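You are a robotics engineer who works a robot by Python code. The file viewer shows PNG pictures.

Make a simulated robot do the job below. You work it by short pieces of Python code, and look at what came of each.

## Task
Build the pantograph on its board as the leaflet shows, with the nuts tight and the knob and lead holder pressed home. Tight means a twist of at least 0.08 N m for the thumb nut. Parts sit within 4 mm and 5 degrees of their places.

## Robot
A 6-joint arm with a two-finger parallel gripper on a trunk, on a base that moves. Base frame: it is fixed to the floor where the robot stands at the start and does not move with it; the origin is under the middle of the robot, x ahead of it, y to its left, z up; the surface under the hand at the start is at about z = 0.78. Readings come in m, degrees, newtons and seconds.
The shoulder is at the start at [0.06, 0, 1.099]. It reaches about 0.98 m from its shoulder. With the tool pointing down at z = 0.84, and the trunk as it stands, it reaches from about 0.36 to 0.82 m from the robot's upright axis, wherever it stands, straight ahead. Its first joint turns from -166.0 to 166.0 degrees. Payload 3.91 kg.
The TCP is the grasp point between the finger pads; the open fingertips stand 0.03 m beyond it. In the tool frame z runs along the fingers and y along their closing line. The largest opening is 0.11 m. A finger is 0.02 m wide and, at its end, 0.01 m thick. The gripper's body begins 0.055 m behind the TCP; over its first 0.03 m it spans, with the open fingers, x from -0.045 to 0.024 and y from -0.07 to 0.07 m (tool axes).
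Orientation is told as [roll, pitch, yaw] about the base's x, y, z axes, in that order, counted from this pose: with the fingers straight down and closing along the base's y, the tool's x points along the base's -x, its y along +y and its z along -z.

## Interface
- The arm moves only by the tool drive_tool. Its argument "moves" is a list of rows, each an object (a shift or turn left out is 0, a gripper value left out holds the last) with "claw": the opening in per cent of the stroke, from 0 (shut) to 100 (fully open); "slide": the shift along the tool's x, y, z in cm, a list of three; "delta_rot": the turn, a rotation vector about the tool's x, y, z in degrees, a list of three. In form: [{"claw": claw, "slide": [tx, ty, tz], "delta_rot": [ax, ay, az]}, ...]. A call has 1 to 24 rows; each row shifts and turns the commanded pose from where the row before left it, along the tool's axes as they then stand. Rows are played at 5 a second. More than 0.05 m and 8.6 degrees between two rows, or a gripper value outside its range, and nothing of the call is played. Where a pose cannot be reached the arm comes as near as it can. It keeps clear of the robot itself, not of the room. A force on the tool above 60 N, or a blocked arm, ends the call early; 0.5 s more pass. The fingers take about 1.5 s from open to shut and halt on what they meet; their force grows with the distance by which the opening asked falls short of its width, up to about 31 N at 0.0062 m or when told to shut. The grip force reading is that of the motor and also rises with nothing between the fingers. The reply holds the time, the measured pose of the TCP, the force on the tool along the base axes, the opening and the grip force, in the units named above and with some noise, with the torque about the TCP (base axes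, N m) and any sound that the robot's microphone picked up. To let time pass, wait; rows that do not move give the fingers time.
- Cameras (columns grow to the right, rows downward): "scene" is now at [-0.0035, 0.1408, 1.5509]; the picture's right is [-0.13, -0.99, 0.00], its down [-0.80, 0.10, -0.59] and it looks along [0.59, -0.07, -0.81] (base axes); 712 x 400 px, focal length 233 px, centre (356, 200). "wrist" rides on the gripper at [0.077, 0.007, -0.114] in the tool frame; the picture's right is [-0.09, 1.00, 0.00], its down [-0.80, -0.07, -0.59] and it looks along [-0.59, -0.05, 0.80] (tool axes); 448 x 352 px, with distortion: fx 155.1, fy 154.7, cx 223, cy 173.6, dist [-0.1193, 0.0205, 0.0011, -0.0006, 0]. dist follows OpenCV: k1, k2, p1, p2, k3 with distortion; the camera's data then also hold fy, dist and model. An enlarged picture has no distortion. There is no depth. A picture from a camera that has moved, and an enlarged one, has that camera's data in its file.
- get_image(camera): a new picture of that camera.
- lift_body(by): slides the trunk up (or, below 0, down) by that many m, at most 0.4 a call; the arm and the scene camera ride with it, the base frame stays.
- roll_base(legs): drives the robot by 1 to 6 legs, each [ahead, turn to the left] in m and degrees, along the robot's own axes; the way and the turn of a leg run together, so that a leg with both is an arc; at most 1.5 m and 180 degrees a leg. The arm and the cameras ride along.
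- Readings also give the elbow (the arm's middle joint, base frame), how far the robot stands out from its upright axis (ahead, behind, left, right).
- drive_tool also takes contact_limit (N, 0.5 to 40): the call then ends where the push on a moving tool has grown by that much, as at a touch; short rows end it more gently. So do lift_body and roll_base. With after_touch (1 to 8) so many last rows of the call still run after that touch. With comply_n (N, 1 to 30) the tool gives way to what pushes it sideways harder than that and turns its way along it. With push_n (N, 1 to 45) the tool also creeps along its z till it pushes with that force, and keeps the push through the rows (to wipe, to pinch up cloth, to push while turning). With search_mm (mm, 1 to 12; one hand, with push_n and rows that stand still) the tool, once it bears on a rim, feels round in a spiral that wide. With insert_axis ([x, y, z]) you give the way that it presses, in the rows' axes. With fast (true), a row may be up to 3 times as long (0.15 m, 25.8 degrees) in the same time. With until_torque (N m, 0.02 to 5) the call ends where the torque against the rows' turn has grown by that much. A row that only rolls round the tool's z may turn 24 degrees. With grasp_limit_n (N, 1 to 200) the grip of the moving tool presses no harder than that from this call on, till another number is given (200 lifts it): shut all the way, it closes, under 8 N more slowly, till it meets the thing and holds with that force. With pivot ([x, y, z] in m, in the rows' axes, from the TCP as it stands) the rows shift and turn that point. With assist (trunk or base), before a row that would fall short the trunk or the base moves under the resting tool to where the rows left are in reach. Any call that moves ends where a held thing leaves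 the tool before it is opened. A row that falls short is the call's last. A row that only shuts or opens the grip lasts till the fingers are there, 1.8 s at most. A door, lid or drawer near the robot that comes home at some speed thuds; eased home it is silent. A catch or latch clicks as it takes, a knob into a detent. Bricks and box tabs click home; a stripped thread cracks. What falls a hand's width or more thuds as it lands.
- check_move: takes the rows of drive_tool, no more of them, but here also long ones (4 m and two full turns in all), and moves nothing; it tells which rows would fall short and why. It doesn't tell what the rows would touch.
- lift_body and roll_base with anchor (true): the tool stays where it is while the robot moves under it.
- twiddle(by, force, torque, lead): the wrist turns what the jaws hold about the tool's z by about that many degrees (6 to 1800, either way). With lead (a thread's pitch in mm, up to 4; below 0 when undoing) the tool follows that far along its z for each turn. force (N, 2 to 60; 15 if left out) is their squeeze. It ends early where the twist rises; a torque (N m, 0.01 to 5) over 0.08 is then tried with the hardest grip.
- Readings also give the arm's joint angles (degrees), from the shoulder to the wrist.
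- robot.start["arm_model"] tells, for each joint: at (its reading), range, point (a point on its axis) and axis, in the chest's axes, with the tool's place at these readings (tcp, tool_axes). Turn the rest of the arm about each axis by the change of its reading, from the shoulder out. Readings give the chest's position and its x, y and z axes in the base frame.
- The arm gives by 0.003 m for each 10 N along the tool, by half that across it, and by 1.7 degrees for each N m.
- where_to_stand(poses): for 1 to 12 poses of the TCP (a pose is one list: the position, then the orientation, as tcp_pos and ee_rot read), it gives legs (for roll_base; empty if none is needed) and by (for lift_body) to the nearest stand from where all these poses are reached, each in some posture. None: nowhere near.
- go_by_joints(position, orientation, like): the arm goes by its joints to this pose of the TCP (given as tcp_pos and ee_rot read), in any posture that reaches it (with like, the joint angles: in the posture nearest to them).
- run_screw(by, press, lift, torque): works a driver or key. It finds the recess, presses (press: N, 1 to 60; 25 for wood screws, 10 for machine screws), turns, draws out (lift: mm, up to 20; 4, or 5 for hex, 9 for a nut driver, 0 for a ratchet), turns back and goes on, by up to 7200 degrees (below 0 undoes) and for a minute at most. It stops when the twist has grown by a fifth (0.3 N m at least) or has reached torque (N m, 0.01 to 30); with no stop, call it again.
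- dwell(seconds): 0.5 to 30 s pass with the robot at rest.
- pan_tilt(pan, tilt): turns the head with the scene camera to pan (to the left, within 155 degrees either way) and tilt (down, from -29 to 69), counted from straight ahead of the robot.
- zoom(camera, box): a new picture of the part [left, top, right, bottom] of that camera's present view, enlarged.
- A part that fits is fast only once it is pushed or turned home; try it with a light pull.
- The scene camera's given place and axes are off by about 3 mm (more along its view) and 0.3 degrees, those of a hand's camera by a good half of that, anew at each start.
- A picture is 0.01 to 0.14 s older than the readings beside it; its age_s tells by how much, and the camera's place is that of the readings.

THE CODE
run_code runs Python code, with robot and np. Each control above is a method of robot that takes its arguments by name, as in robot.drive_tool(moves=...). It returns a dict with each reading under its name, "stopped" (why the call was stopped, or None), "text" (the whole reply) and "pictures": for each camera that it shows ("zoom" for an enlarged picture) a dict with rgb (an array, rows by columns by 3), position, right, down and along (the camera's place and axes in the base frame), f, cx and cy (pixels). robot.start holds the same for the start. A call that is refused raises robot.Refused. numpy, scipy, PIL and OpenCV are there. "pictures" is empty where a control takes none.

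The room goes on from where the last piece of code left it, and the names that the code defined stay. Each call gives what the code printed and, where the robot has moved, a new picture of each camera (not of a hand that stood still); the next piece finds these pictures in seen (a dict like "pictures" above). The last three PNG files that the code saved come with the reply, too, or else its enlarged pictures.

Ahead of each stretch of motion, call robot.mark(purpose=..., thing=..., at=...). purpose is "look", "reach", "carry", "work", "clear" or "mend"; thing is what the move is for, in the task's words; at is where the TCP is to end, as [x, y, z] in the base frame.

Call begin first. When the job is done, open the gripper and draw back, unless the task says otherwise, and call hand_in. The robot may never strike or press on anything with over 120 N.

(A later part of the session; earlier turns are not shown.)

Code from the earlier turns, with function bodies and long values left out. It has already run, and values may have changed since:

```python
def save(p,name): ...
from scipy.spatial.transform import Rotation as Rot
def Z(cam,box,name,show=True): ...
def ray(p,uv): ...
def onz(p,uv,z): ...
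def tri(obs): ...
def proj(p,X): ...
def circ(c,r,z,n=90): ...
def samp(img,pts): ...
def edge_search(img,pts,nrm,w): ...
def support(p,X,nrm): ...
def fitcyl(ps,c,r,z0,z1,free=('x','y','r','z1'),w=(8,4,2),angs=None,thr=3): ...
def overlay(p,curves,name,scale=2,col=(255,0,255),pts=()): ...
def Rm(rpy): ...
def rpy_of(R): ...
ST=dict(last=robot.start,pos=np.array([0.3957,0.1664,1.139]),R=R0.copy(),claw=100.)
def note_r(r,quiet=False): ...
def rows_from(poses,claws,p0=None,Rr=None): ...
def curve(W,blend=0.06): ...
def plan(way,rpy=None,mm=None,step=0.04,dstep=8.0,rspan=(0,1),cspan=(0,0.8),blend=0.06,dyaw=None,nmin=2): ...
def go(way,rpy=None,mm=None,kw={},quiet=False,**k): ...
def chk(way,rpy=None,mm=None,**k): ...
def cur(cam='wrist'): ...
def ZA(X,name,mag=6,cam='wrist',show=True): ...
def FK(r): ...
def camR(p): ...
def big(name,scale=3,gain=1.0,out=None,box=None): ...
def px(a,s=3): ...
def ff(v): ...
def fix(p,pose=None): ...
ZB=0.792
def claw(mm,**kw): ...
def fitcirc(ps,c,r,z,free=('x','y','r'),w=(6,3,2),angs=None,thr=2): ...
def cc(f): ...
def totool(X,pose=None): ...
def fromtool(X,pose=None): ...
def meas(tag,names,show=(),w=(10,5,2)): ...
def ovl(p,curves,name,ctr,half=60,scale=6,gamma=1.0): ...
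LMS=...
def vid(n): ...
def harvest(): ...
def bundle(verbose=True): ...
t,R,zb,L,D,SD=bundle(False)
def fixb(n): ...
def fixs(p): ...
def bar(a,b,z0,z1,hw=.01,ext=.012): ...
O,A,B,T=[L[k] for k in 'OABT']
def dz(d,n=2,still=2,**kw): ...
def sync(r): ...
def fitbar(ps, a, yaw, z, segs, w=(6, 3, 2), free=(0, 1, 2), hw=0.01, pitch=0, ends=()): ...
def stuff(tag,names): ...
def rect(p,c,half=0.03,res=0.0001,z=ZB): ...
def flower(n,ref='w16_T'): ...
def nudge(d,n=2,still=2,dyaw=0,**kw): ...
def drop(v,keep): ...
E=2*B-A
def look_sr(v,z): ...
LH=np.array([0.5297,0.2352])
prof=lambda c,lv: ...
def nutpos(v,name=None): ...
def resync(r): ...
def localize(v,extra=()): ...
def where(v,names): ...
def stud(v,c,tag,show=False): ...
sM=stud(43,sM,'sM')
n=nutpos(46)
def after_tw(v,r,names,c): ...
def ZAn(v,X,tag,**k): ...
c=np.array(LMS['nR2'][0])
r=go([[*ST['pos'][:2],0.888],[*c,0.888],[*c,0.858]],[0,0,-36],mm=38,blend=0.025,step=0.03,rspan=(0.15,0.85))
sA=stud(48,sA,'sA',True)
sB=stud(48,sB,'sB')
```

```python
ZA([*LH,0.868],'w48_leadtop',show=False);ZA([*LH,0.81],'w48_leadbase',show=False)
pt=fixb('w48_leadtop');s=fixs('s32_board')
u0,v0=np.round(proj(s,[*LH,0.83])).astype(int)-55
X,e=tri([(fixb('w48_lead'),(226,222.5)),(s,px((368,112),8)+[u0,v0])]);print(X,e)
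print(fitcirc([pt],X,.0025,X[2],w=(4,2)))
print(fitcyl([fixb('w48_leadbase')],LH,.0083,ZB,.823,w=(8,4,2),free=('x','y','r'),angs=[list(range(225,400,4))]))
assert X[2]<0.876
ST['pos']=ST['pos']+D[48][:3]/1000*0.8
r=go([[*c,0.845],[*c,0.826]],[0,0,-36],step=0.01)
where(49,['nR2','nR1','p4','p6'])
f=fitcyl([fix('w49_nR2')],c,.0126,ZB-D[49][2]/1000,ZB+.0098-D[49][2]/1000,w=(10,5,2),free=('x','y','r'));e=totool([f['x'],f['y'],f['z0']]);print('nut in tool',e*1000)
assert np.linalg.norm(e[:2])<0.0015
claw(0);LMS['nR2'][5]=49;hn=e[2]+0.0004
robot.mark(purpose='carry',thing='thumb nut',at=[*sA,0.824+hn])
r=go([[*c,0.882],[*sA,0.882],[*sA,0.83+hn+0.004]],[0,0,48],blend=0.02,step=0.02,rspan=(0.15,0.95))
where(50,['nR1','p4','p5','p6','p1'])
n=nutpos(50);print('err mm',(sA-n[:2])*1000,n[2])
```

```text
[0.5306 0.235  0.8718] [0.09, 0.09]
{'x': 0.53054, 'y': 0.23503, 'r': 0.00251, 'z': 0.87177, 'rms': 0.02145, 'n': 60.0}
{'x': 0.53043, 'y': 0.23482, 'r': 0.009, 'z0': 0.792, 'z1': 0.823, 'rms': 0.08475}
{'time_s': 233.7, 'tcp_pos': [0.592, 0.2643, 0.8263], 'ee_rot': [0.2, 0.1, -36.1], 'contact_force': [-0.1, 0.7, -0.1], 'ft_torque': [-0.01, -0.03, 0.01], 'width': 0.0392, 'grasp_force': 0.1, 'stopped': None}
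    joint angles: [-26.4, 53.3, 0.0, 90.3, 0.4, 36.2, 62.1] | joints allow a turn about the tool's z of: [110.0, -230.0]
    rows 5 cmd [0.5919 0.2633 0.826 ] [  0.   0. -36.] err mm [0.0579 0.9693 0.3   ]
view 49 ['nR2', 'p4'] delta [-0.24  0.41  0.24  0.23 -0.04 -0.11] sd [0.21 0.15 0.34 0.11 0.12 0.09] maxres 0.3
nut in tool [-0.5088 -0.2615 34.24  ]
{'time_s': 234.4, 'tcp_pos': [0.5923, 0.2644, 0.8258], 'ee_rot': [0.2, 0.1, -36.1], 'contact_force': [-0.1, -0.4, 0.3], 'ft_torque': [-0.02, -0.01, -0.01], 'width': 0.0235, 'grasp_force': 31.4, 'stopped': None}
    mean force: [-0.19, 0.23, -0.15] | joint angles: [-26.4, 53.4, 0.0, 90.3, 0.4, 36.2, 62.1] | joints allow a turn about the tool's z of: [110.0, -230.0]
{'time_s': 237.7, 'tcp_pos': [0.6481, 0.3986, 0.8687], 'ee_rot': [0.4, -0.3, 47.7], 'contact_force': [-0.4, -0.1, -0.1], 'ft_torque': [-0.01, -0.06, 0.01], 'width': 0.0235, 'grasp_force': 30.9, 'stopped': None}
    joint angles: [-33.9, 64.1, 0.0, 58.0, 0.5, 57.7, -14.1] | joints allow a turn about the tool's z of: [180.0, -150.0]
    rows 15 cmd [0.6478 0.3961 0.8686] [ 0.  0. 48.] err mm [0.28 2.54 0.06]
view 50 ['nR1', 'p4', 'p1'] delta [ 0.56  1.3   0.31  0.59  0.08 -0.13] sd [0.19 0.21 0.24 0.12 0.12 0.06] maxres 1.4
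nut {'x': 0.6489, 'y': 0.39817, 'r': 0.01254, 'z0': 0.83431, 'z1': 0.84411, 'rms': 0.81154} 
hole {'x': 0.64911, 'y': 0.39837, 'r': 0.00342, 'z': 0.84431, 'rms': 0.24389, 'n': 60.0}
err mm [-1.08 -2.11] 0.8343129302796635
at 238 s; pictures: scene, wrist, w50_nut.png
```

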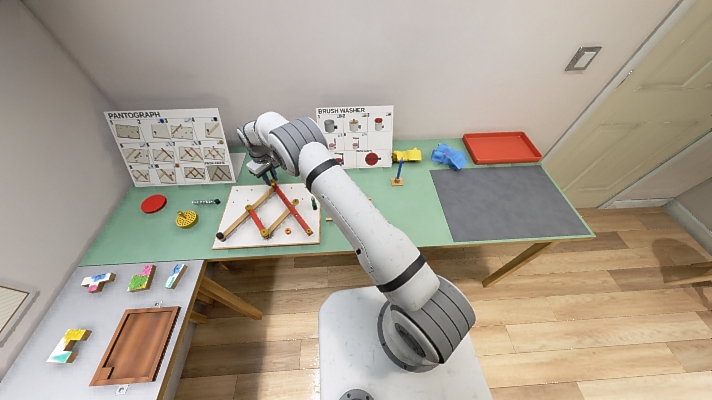

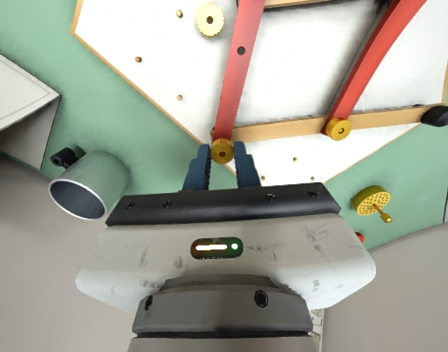

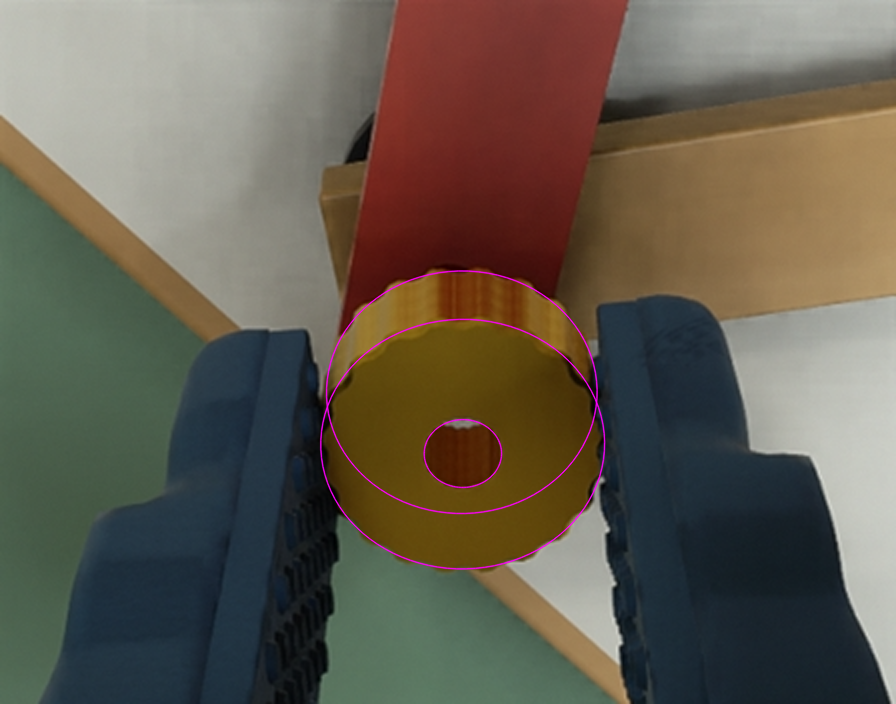

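```python
overlay(fixb('w50_nut'),bar(O,sA,.804,.812),'a',2)
ST['R']=Rot.from_rotvec([0.4,0.05,0],degrees=True).as_matrix()@ST['R']
c=ST['pos'][:2]+[-0.00115,-0.0019]
r=go([[*c,0.8675],[*c,0.8655]],[0,0,48],blend=0.0005,step=0.002,kw=dict(contact_limit=4))
where(51,['nR1','p4','p5','p6','p1'])
n=nutpos(51);e=sA-n[:2];print('err mm',e*1000,n[2])
if np.linalg.norm(e)<0.0009:
    c=ST['pos'][:2]+e*0.6
    r=go([[*c,0.865],[*c,ST['pos'][2]-(n[2]-0.8237)-0.0012]],blend=0.0003,step=0.002,kw=dict(contact_limit=4))
    where(52,['nR1','p4','p5','p6','p1'])
    n=nutpos(52);print('err mm',(sA-n[:2])*1000,n[2])
```

```text
{'time_s': 238.7, 'tcp_pos': [0.648, 0.3945, 0.8654], 'ee_rot': [0.2, 0.1, 47.7], 'contact_force': [-0.2, -0.1, 0.0], 'ft_torque': [-0.01, -0.03, 0.01], 'width': 0.0235, 'grasp_force': 30.8, 'stopped': None}
    joint angles: [-33.9, 64.3, 0.0, 58.3, 0.1, 57.6, -13.9] | joints allow a turn about the tool's z of: [180.0, -150.0]
    rows 3 cmd [0.6467 0.3942 0.8655] [ 0.  0. 48.] err mm [ 1.33  0.34 -0.1 ]
view 51 ['nR1', 'p6', 'p4', 'p5', 'p1'] delta [ 1.13  0.31 -0.25  0.07  0.2  -0.2 ] sd [0.17 0.17 0.19 0.09 0.12 0.05] maxres 2.4
nut {'x': 0.64823, 'y': 0.39497, 'r': 0.01256, 'z0': 0.83061, 'z1': 0.84041, 'rms': 0.84206} 
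hole {'x': 0.64847, 'y': 0.39525, 'r': 0.00341, 'z': 0.84061, 'rms': 0.23164, 'n': 60.0}
err mm [-0.41  1.09] 0.8306094193985186
at 239 s; pictures: scene, wrist, a.png, w51_nut.png
```

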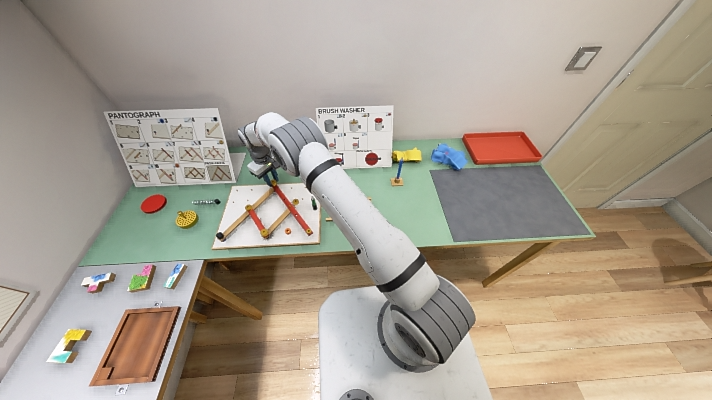

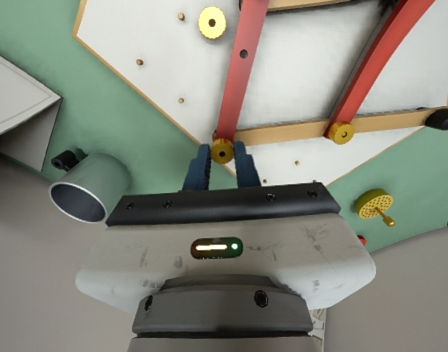

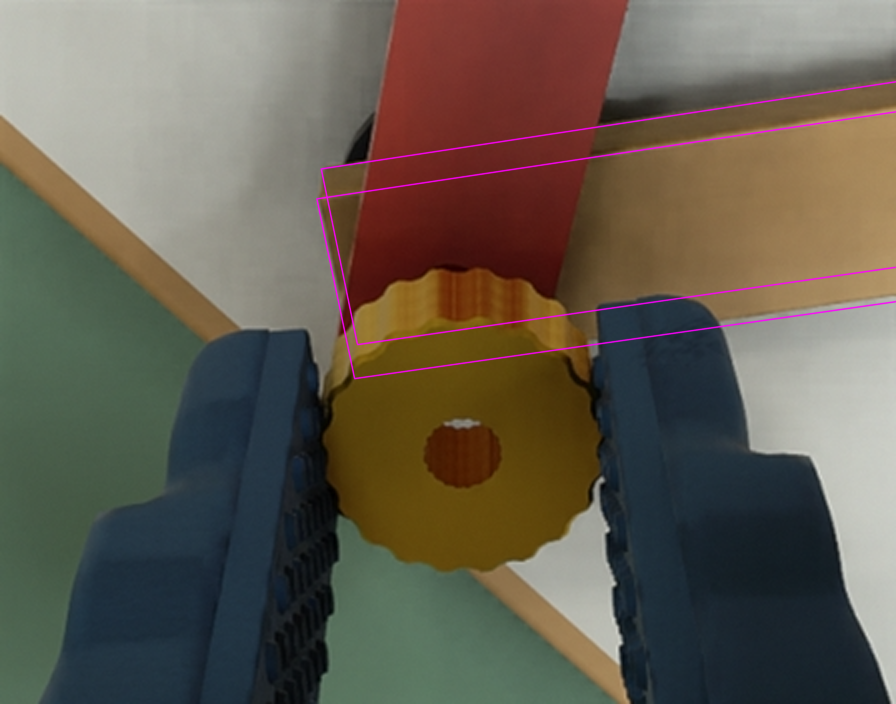

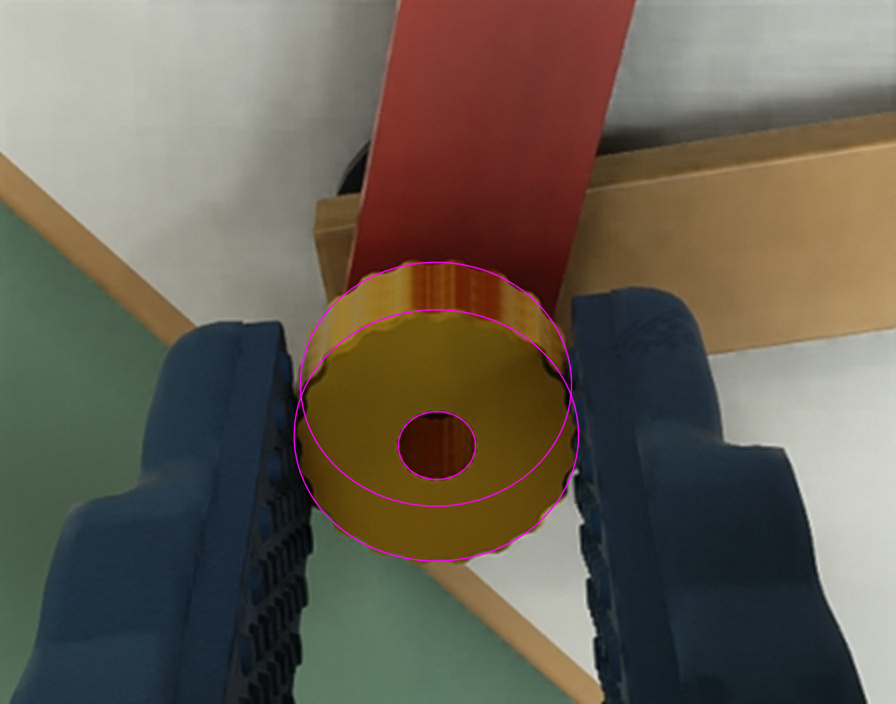

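```python
c=ST['pos'][:2]+[-0.0004,0.0006]
r=go([[*c,0.8652],[*c,ST['pos'][2]-(n[2]-0.8237)-0.0012]],blend=0.0003,step=0.0015,kw=dict(contact_limit=4))
where(52,['nR1','p4','p5','p6','p1'])
n=nutpos(52);print('err mm',(sA-n[:2])*1000,n[2])
if n[2]<0.8245:
    robot.mark(purpose='work',thing='thumb nut',at=[*sA,0.855])
    r=robot.twiddle(by=1440,force=15,torque=0.16,lead=1.0);note_r(r)
    after_tw(53,r,['p0','p1','p2','p4','nR1','o'],sA)
```

```text
{'time_s': 240.4, 'tcp_pos': [0.648, 0.3972, 0.8581], 'ee_rot': [0.3, 0.1, 47.7], 'contact_force': [0.3, 0.0, 0.0], 'ft_torque': [0.02, 0.05, 0.0], 'width': 0.0235, 'grasp_force': 30.5, 'stopped': None}
    joint angles: [-33.9, 65.1, 0.0, 57.9, 0.2, 57.3, -13.9] | joints allow a turn about the tool's z of: [180.0, -150.0]
    rows 8 cmd [0.6463 0.3948 0.8574] [ 0.  0. 48.] err mm [1.73   2.44   0.7094]
view 52 ['nR1', 'p6', 'p4', 'p5'] delta [ 1.72  0.53  0.21  0.09  0.28 -0.25] sd [0.24 0.18 0.38 0.12 0.12 0.09] maxres 1.9
nut {'x': 0.64838, 'y': 0.39585, 'r': 0.01254, 'z0': 0.82296, 'z1': 0.83276, 'rms': 0.82467} 
hole {'x': 0.64863, 'y': 0.39606, 'r': 0.0034, 'z': 0.83296, 'rms': 0.22158, 'n': 60.0}
err mm [-0.56  0.21] 0.8229629518094361
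{'time_s': 291.2, 'tcp_pos': [0.6486, 0.3974, 0.8522], 'ee_rot': [0.1, 0.5, 62.1], 'contact_force': [-0.4, 0.9, 0.3], 'ft_torque': [0.01, -0.01, 0.0], 'width': 0.0377, 'grasp_force': 0.1, 'stopped': 'the twist at the wrist rose to the torque asked for'}
    mean force: [-0.46, 0.13, 0.3] | joint angles: [-34.0, 65.9, 0.0, 56.9, -0.2, 57.7, -28.0] | fingers rolled: 1124.0 | strokes: 9 | stopped: the twist at the wrist rose to the torque asked for
view 53 ['p4', 'nR1'] delta [ 0.24 -0.65 -0.01 -0.01 -0.    0.04] sd [0.2  0.17 0.4  0.12 0.12 0.09] maxres 0.8
{'x': 0.64778, 'y': 0.3955, 'r': 0.00304, 'z': 0.831, 'rms': 0.46958, 'n': 60.0} {'x': 0.64757, 'y': 0.39477, 'r': 0.01245, 'z0': 0.821, 'z1': 0.8308, 'rms': 0.75196}
at 291 s; pictures: scene, wrist, w52_nut.png, w53_nut.png
```

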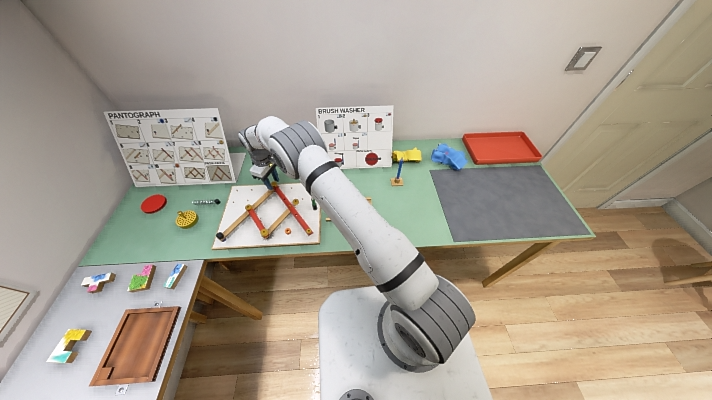

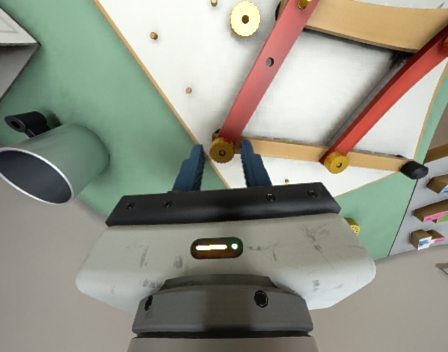

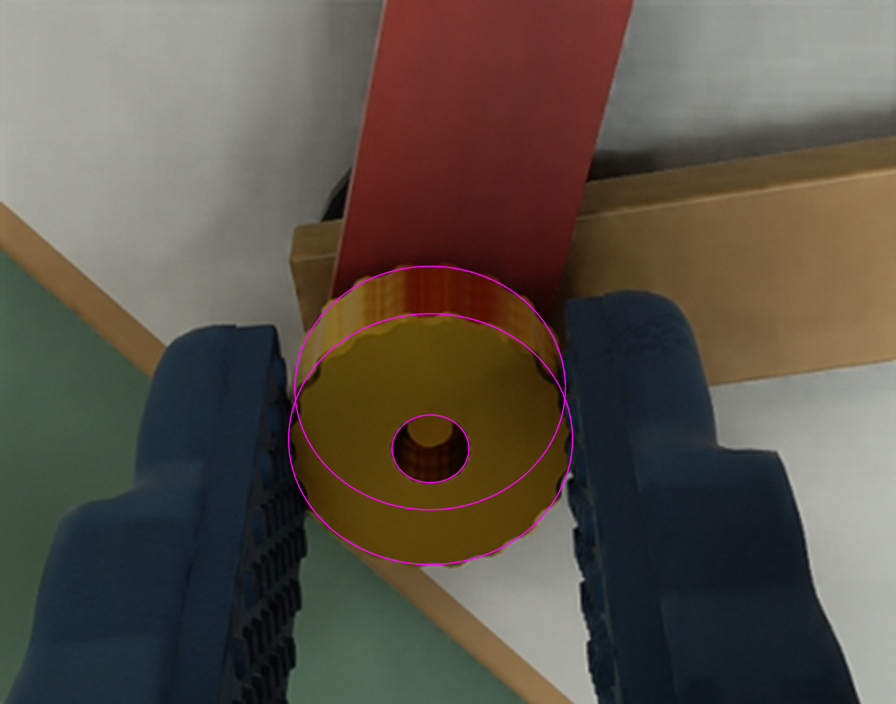

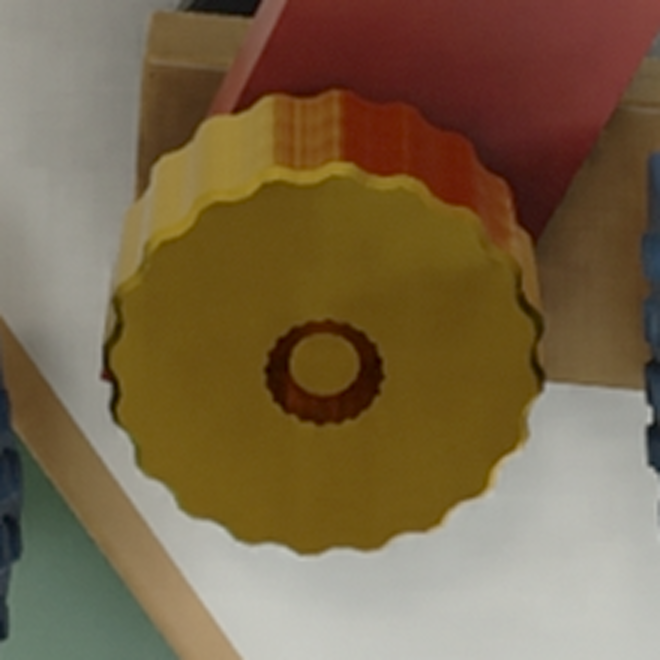

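```python
c=np.array(LMS['nR1'][0])
robot.mark(purpose='reach',thing='thumb nut',at=[*c,0.8255])
r=go([[*ST['pos'][:2],0.882],[*c,0.882],[*c,0.860]],[0,0,121.3],mm=38,blend=0.02,step=0.025,rspan=(0.12,0.92))
where(54,['nR1','p4','p5','p6'])
sB=stud(54,sB,'sB',True)
```

```text
{'time_s': 293.9, 'tcp_pos': [0.5699, 0.3113, 0.8601], 'ee_rot': [-0.2, -0.1, 121.5], 'contact_force': [-0.8, 0.3, 0.6], 'ft_torque': [-0.02, -0.04, -0.01], 'width': 0.0377, 'grasp_force': 0.1, 'stopped': None}
    joint angles: [-31.4, 50.0, 0.0, 90.4, 0.2, 39.4, -90.2] | joints allow a turn about the tool's z of: [260.0, -80.0]
    rows 11 cmd [0.5699 0.3108 0.86  ] [  0.    0.  121.3] err mm [0.0121 0.5444 0.1   ]
view 54 ['nR1', 'p6', 'p4', 'p5'] delta [-0.84 -0.27  0.21  0.19 -0.11  0.14] sd [0.17 0.19 0.34 0.12 0.11 0.08] maxres 1.5
sB {'x': 0.53215, 'y': 0.32579, 'r': 0.00207, 'z': 0.83, 'rms': 0.67805, 'n': 60.0}
at 294 s; pictures: scene, wrist, w54_sB.png
```

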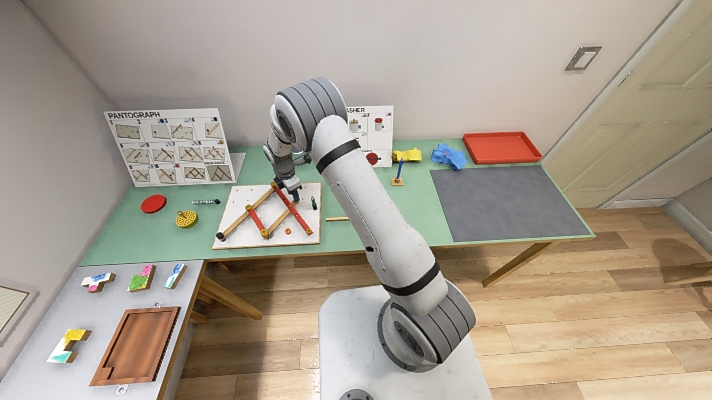

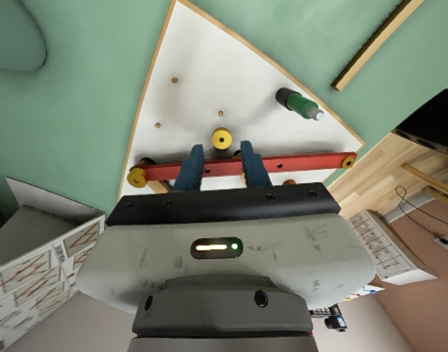

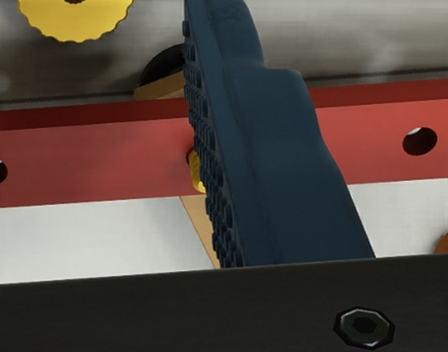

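```python
sB=np.array([0.5322,0.3256])
ST['pos']=ST['pos']+D[54][:3]/1000*0.7
r=go([[*c,0.845],[*c,0.826]],[0,0,121.3],step=0.01)
where(55,['nR1','p4','p5','p6'])
f=fitcyl([fix('w55_nR1')],c,.0126,ZB-D[55][2]/1000,ZB+.0098-D[55][2]/1000,w=(10,5,2),free=('x','y','r'));e=totool([f['x'],f['y'],f['z0']]);print('nut in tool',e*1000)
assert np.linalg.norm(e[:2])<0.0015
claw(0);LMS['nR1'][5]=55;hn=e[2]+0.0003
robot.mark(purpose='carry',thing='thumb nut',at=[*sB,0.824+hn])
tg=sB-(ST['R']@[e[0],0,0])[:2]
r=go([[*c,0.880],[*tg,0.880],[*tg,0.83+hn+0.004]],blend=0.015,step=0.014)
where(56,['p4','p5','p6','o'])
n=nutpos(56);print('err mm',(sB-n[:2])*1000,n[2])
overlay(fixb('w56_nut'),bar((0.4271,0.4108),sB,.804,.812),'a',3)
```

```text
{'time_s': 295.3, 'tcp_pos': [0.5711, 0.3098, 0.8265], 'ee_rot': [-0.2, -0.1, 121.5], 'contact_force': [0.1, -0.3, -0.5], 'ft_torque': [-0.01, 0.0, -0.02], 'width': 0.0377, 'grasp_force': 0.0, 'stopped': None}
    joint angles: [-31.2, 53.6, 0.0, 89.6, 0.2, 36.7, -90.3] | joints allow a turn about the tool's z of: [260.0, -80.0]
    rows 5 cmd [0.5699 0.3108 0.826 ] [  0.    0.  121.3] err mm [ 1.2121 -0.9556  0.5   ]
view 55 ['nR1', 'p4', 'p5', 'p6'] delta [ 0.24 -1.07  0.37  0.19 -0.13  0.11] sd [0.11 0.16 0.29 0.12 0.11 0.09] maxres 1.5
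nut in tool [-1.076  -0.0481 34.37  ]
{'time_s': 296.0, 'tcp_pos': [0.5713, 0.3099, 0.8262], 'ee_rot': [-0.2, -0.1, 121.5], 'contact_force': [-0.4, 0.3, 0.4], 'ft_torque': [-0.02, -0.01, 0.01], 'width': 0.0236, 'grasp_force': 31.2, 'stopped': None}
    mean force: [0.08, 0.29, -0.01] | joint angles: [-31.2, 53.6, 0.0, 89.5, 0.2, 36.7, -90.3] | joints allow a turn about the tool's z of: [260.0, -80.0]
{'time_s': 298.2, 'tcp_pos': [0.5334, 0.3255, 0.8694], 'ee_rot': [-0.2, -0.1, 121.5], 'contact_force': [-0.4, -0.1, -0.6], 'ft_torque': [-0.01, 0.02, 0.0], 'width': 0.0236, 'grasp_force': 31.3, 'stopped': None}
    joint angles: [-34.4, 46.9, 0.0, 95.5, 0.2, 37.4, -87.1] | joints allow a turn about the tool's z of: [260.0, -80.0]
    rows 9 cmd [0.5328 0.3247 0.8687] [  0.    0.  121.3] err mm [0.641  0.8194 0.73  ]
view 56 ['p4', 'p5', 'p6', 'o'] delta [ 0.41  0.17 -0.02  0.19 -0.1   0.03] sd [0.19 0.18 0.2  0.12 0.09 0.06] maxres 1.5
nut {'x': 0.5326, 'y': 0.32611, 'r': 0.01247, 'z0': 0.83398, 'z1': 0.84378, 'rms': 0.69145} 
hole {'x': 0.53241, 'y': 0.32639, 'r': 0.00337, 'z': 0.84398, 'rms': 0.22649, 'n': 60.0}
err mm [-0.4  -0.51] 0.8339772722236576
at 298 s; pictures: scene, wrist, w56_nut.png, a.png
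```

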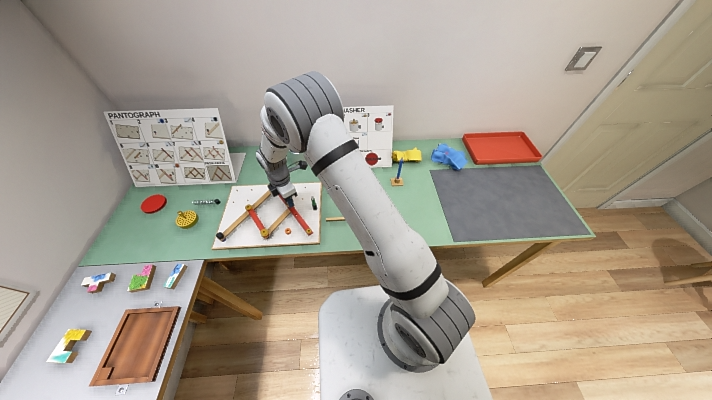

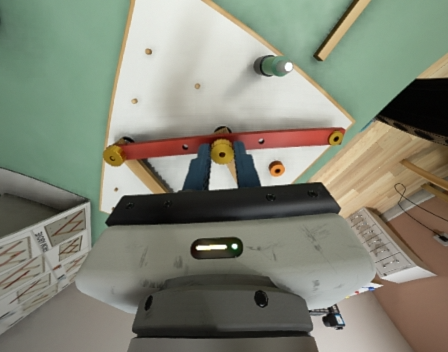

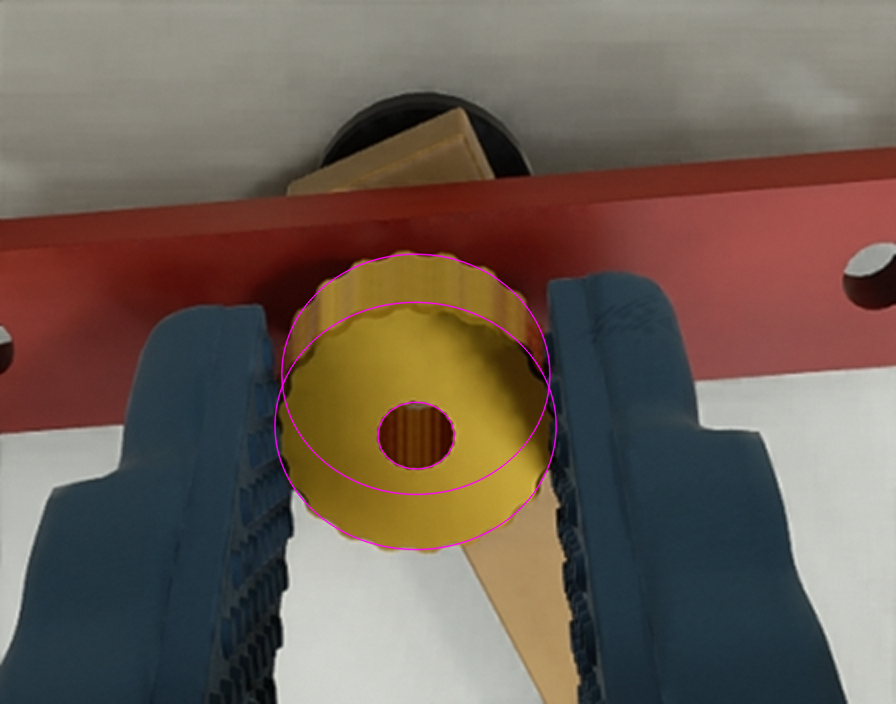

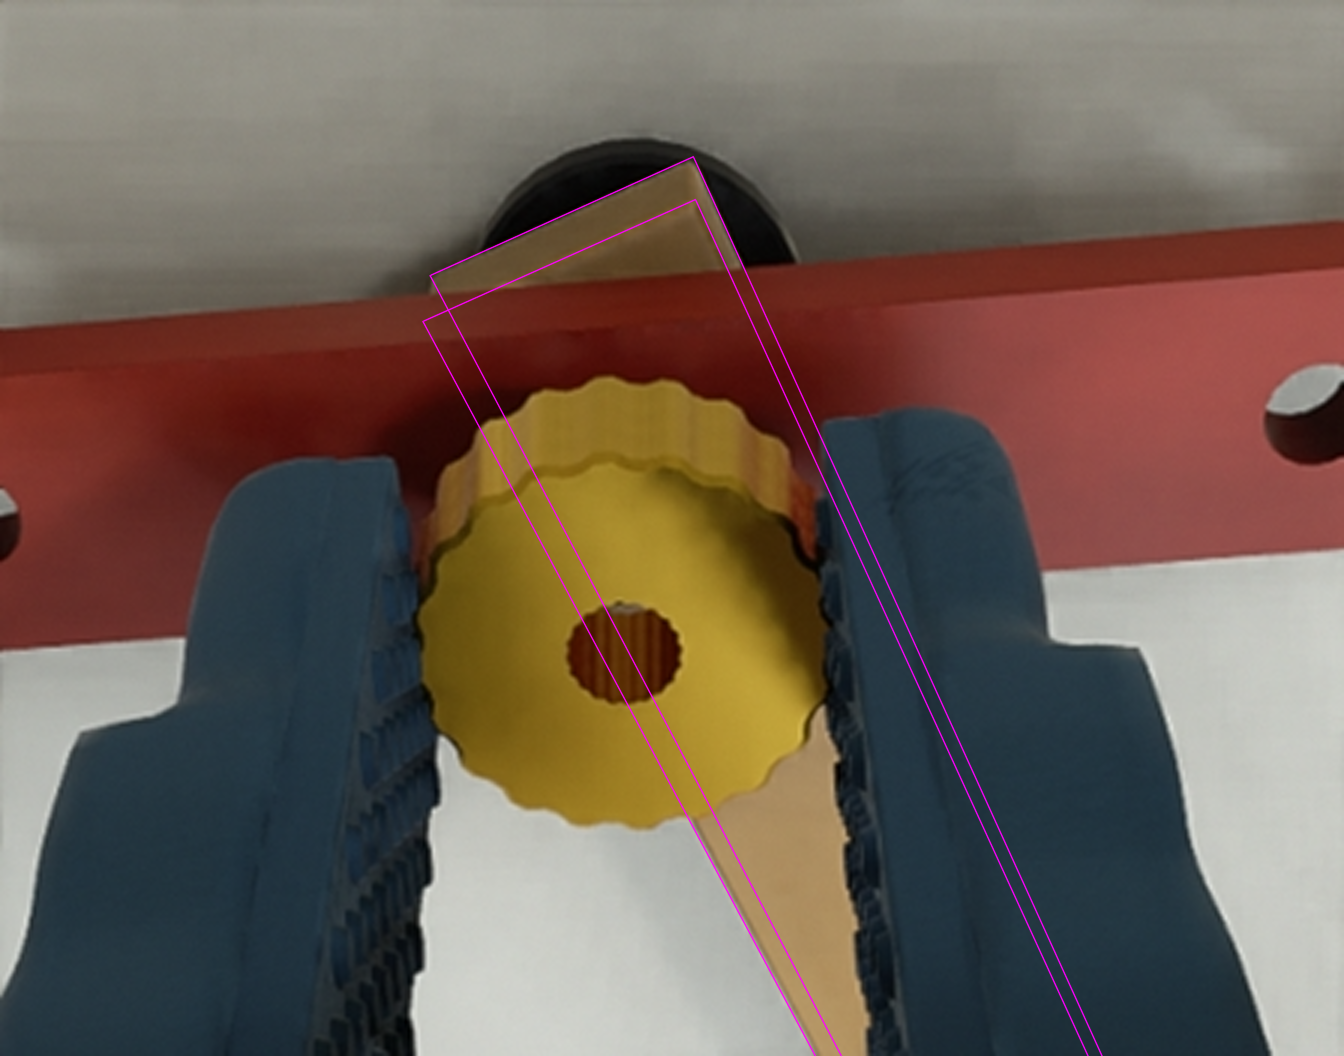

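```python
ZA([*E,0.822],'w56_E',show=False);ZA([*LH,0.868],'w56_leadtop',show=False)
c=ST['pos'][:2]+[-0.0003,-0.0004]
r=go([[*c,0.867],[*c,ST['pos'][2]-(n[2]-0.8237)-0.0015]],blend=0.0003,step=0.002,kw=dict(contact_limit=4))
where(57,['p4','p5','p6','o'])
n=nutpos(57);print('err mm',(sB-n[:2])*1000,n[2])
if n[2]<0.8246:
    off=n[:2]-(ST['pos'][:2]+D[57][:2]/1000);print('axis offset',off*1000)
    robot.mark(purpose='work',thing='thumb nut',at=[*sB,0.855])
    claw(33)
    nudge([off[0],off[1],0.0003],1,0)
    r=robot.twiddle(by=1440,force=15,torque=0.16,lead=1.0);note_r(r)
    after_tw(58,r,['p4','p5','p6','o'],sB)
```

```text
{'time_s': 300.0, 'tcp_pos': [0.5323, 0.3235, 0.8589], 'ee_rot': [-0.1, -0.2, 121.5], 'contact_force': [0.1, -0.6, 2.7], 'ft_torque': [0.0, 0.07, 0.01], 'width': 0.0235, 'grasp_force': 30.2, 'stopped': None}
    joint angles: [-34.4, 47.9, 0.0, 95.6, 0.3, 36.3, -87.2] | joints allow a turn about the tool's z of: [260.0, -80.0]
    rows 8 cmd [0.5325 0.3243 0.8569] [  0.    0.  121.3] err mm [-0.159  -0.7806  2.0073]
view 57 ['p4', 'p5', 'p6', 'o'] delta [-0.15 -0.61  1.17  0.22  0.02  0.05] sd [0.18 0.16 0.19 0.12 0.09 0.05] maxres 1.2
nut {'x': 0.53161, 'y': 0.325, 'r': 0.0125, 'z0': 0.82339, 'z1': 0.83319, 'rms': 0.79988} 
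hole {'x': 0.53145, 'y': 0.3253, 'r': 0.00336, 'z': 0.83339, 'rms': 0.21004, 'n': 59.0}
err mm [0.59 0.6 ] 0.8233944459939792
axis offset [-0.6965  1.3308]
{'time_s': 300.8, 'tcp_pos': [0.5323, 0.3235, 0.8585], 'ee_rot': [-0.2, -0.2, 121.5], 'contact_force': [-0.4, 0.1, 0.7], 'ft_torque': [0.0, 0.01, -0.02], 'width': 0.0332, 'grasp_force': 0.1, 'stopped': None}
    mean force: [0.1, -0.15, 0.76] | joint angles: [-34.4, 47.9, 0.0, 95.6, 0.3, 36.2, -87.2] | joints allow a turn about the tool's z of: [260.0, -80.0]
{'time_s': 301.4, 'tcp_pos': [0.5325, 0.3253, 0.8583], 'ee_rot': [-0.2, -0.2, 121.5], 'contact_force': [-0.2, 0.1, -0.4], 'ft_torque': [-0.02, 0.0, -0.01], 'width': 0.0332, 'grasp_force': 0.1, 'stopped': None}
    joint angles: [-34.5, 48.0, 0.0, 95.6, 0.3, 36.2, -87.1] | joints allow a turn about the tool's z of: [260.0, -80.0]
{'time_s': 346.4, 'tcp_pos': [0.5318, 0.3257, 0.8535], 'ee_rot': [-0.2, 0.0, -4.2], 'contact_force': [0.3, -0.3, -0.4], 'ft_torque': [-0.03, 0.0, 0.0], 'width': 0.0378, 'grasp_force': 0.0, 'stopped': 'the twist at the wrist rose to the torque asked for'}
    mean force: [0.02, -0.08, 0.34] | joint angles: [-34.6, 48.6, 0.0, 95.2, -0.3, 36.3, 39.2] | fingers rolled: 1082.0 | strokes: 8 | stopped: the twist at the wrist rose to the torque asked for
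Traceback (most recent call last):
  File "code79", line 13, in <module>
    after_tw(58,r,['p4','p5','p6','o'],sB)
    ~~~~~~~~^^^^^^^^^^^^^^^^^^^^^^^^^^^^^^
  File "code72", line 7, in after_tw
    where(v,names);p=fixb(ZAn(v,[*c,0.825],'nut'))
    ~~~~~^^^^^^^^^
  File "code70", line 17, in where
    stuff(f'w{v}',names);harvest();drop(v,names);return localize(v)
                                                        ~~~~~~~~^^^
  File "code70", line 4, in localize
    n0=ob[0][1] if ob else extra[0][1]
                           ~~~~~^^^
IndexError: tuple index out of range
at 346 s; pictures: scene, wrist, w57_nut.png
```

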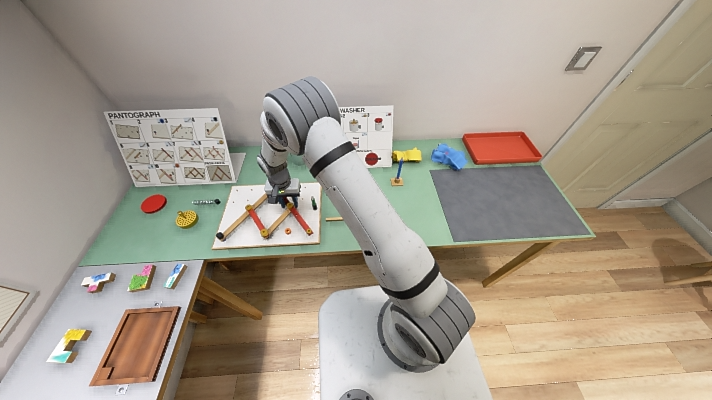

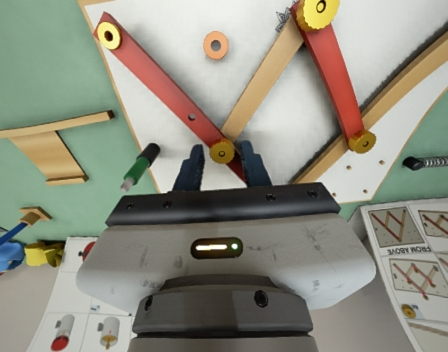

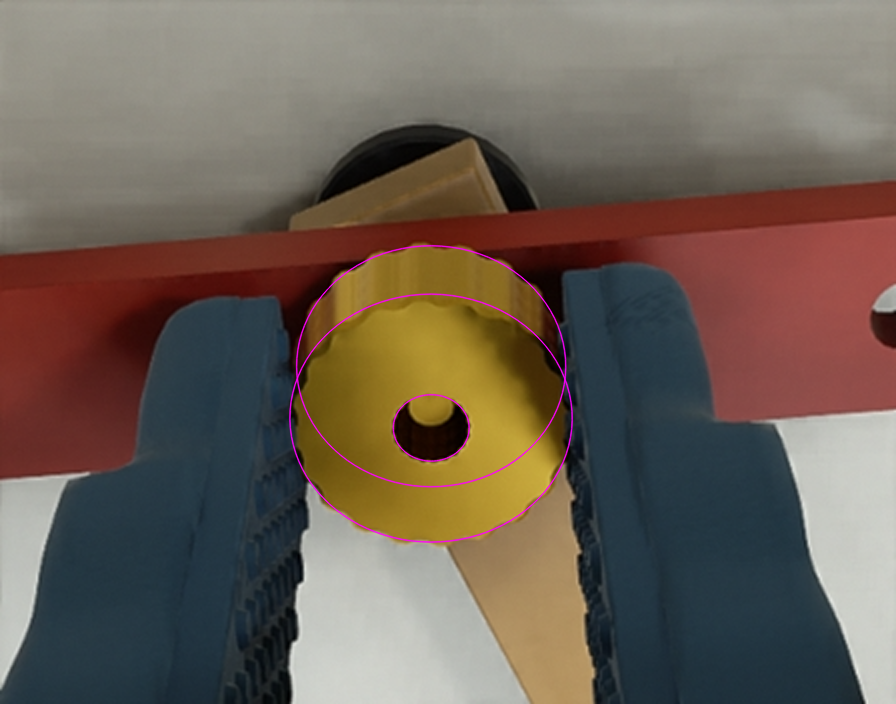

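```python
print(fitcyl([fix('w58_o')],LMS['o'][0],.011,ZB,ZB+.0113,w=(12,6,2),free=('x','y','r')))
LMS['kO']=[list(O),.011,0.0203,0.0358,58,999]
where(58,['p1','p2','p0','kO','o'])
p=fixb(ZAn(58,[*sB,0.825],'nut'));ovl(p,[],'a',[*sB,.824],110,3,1.4)
pE=fixb(ZAn(58,[*E,0.822],'E'))
for z in (0.822,0.823,0.824): print(z,fitcirc([pE],E,.0036,z,w=(10,5,2)),fitcirc([fixb('w56_E')],E,.0036,z,w=(8,4,2)))
overlay(pE,[circ(E,.0036,.823),circ(E,.0095,.823)],'b',2)
LH=np.array([0.5305,0.2350])
pL=fixb(ZAn(58,[*LH,0.838],'lead',mag=4.5))
lv=[(.009,ZB),(.009,.824),(.007,.858),(.004,.858),(.004,.869),(.0025,.8718)]
overlay(pL,prof(LH,lv),'c',3)
```

```text
{'x': 0.43698, 'y': 0.33557, 'r': 0.01058, 'z0': 0.792, 'z1': 0.8033, 'rms': 0.45984}
view 58 ['p0', 'p2'] delta [ 0.74 -0.56  0.01 -0.01 -0.01 -0.09] sd [0.6  0.64 0.56 0.11 0.11 0.12] maxres 0.9
0.822 {'x': 0.41604, 'y': 0.25532, 'r': 0.00261, 'z': 0.822, 'rms': 0.94363, 'n': 60.0} {'x': 0.41491, 'y': 0.25625, 'r': 0.00353, 'z': 0.822, 'rms': 0.01716, 'n': 60.0}
0.823 {'x': 0.41579, 'y': 0.25465, 'r': 0.00357, 'z': 0.823, 'rms': 0.03613, 'n': 60.0} {'x': 0.41585, 'y': 0.25624, 'r': 0.00351, 'z': 0.823, 'rms': 0.01848, 'n': 60.0}
0.824 {'x': 0.41606, 'y': 0.25523, 'r': 0.00355, 'z': 0.824, 'rms': 0.0149, 'n': 60.0} {'x': 0.41679, 'y': 0.25623, 'r': 0.00349, 'z': 0.824, 'rms': 0.01588, 'n': 60.0}
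at 346 s; pictures: a.png, b.png, c.png
```

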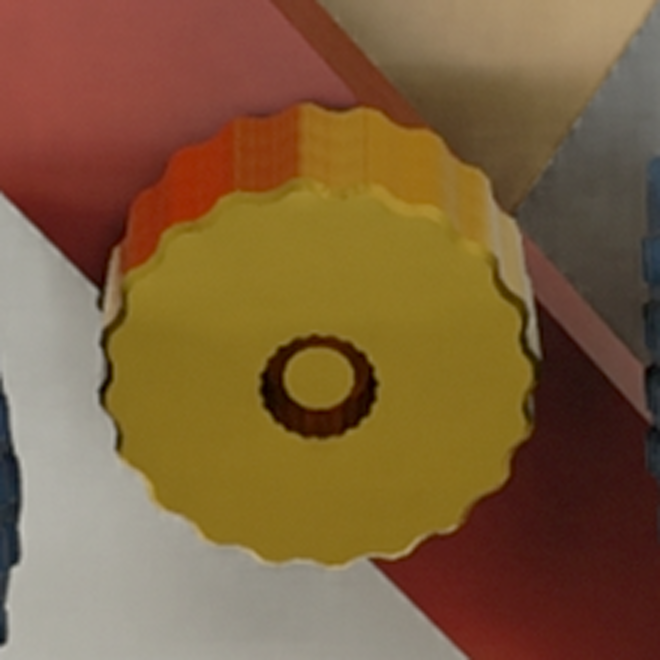

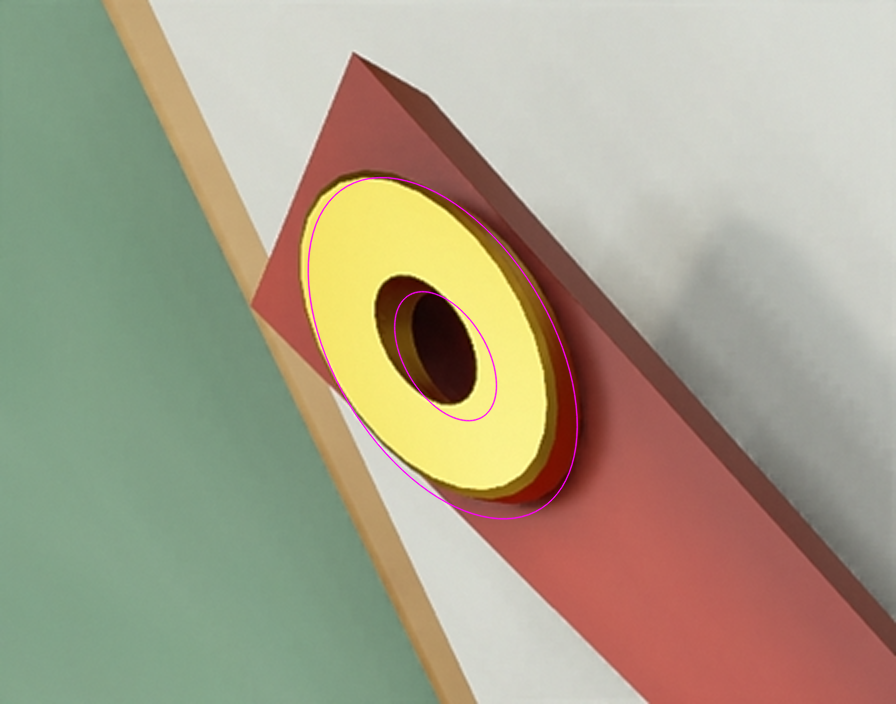

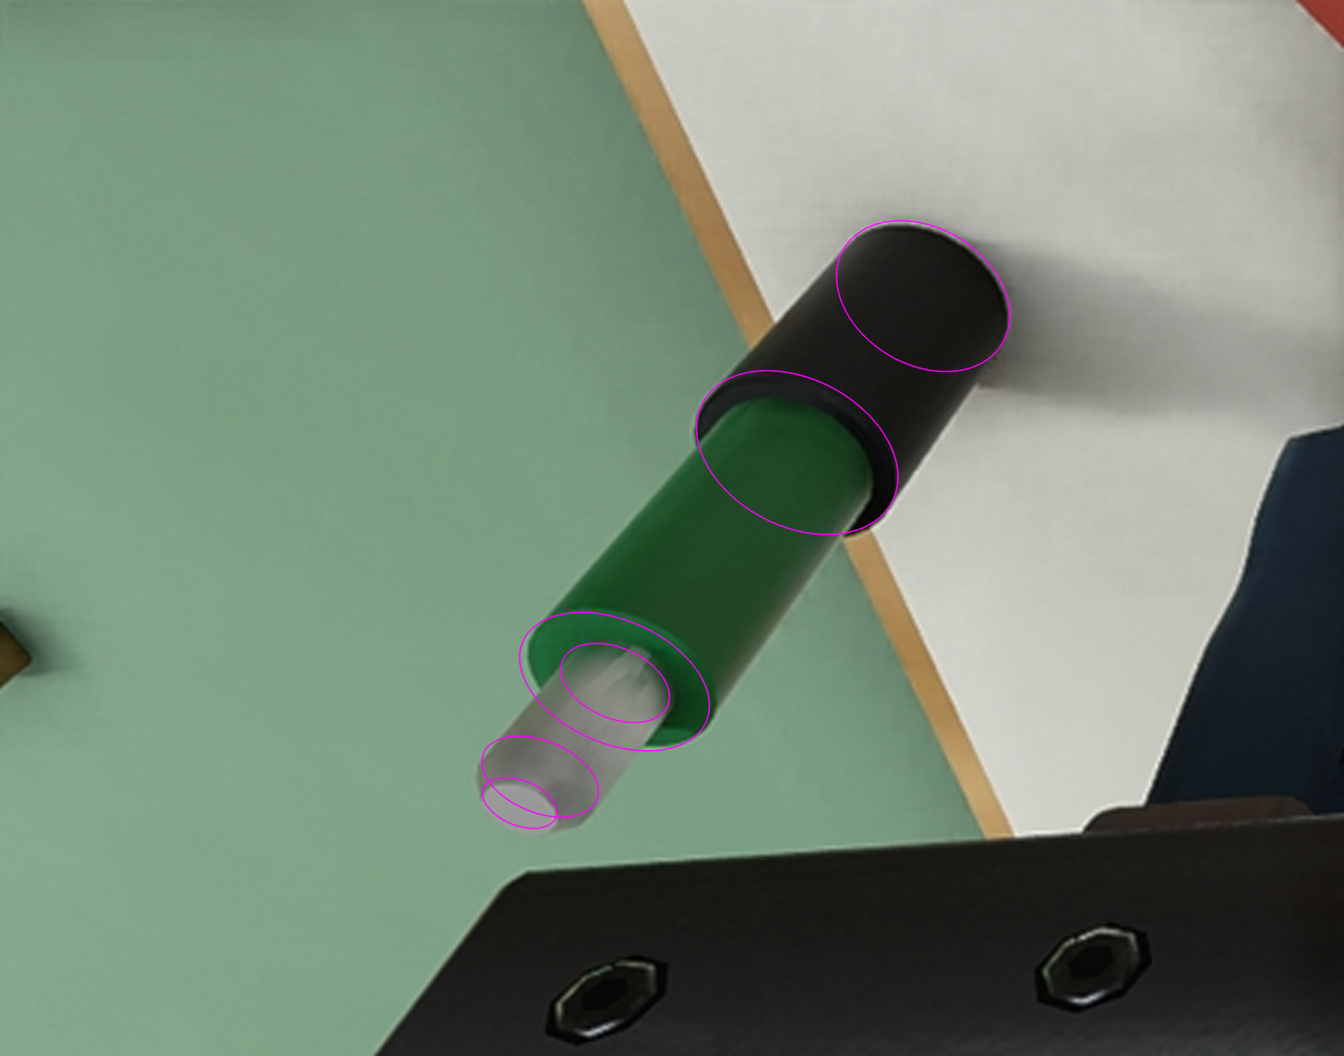

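```python
ST['pos']=ST['pos']+[0.0005,-0.0005,0]
robot.mark(purpose='reach',thing='lead holder',at=[*LH,0.865])
r=go([[*ST['pos'][:2],0.918],[*LH,0.918],[*LH,0.865]],[0,0,0],mm=34,blend=0.018,step=0.018)
LMS['LT']=[list(LH),.0025,.0798,.0798,59,59]
where(59,['o','LT','kO'])
p=fix(ZAn(59,[*LH,0.845],'lead',mag=5))
overlay(p,prof(LH,[(.009,ZB),(.009,.824),(.0065,.858),(.0025,.8718)]),'a',2)
f=fitcirc([fix('w59_LT')],LH,.0025,.8718-D[59][2]/1000,w=(8,4,2));print(f,totool([f['x'],f['y'],f['z']])*1000)
pE=fixb(ZAn(59,[*E,0.822],'E'));print(fitcirc([pE],(0.4158,0.2556),.0035,.823,w=(10,5,2)));save(pE,'b.png')
```

```text
{'time_s': 349.6, 'tcp_pos': [0.5302, 0.2342, 0.8657], 'ee_rot': [0.2, 0.0, 0.1], 'contact_force': [0.0, -0.3, 0.7], 'ft_torque': [0.02, 0.02, 0.0], 'width': 0.0336, 'grasp_force': 0.0, 'stopped': None}
    joint angles: [-26.5, 42.8, 0.0, 105.6, 0.3, 31.4, 26.3] | joints allow a turn about the tool's z of: [140.0, -200.0]
    rows 14 cmd [0.5305 0.235  0.865 ] [ 0.  0. -0.] err mm [-0.3 -0.8  0.7]
view 59 ['o'] delta [ 0.15  0.02  0.53  0.22 -0.    0.07] sd [0.29 0.47 0.74 0.12 0.12 0.12] maxres 0.5
{'x': 0.53081, 'y': 0.23538, 'r': 0.0025, 'z': 0.87127, 'rms': 0.16341, 'n': 59.0} [-0.31  0.38 -6.27]
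{'x': 0.41599, 'y': 0.25557, 'r': 0.00358, 'z': 0.823, 'rms': 0.03522, 'n': 60.0}
at 350 s; pictures: scene, wrist, a.png, b.png
```

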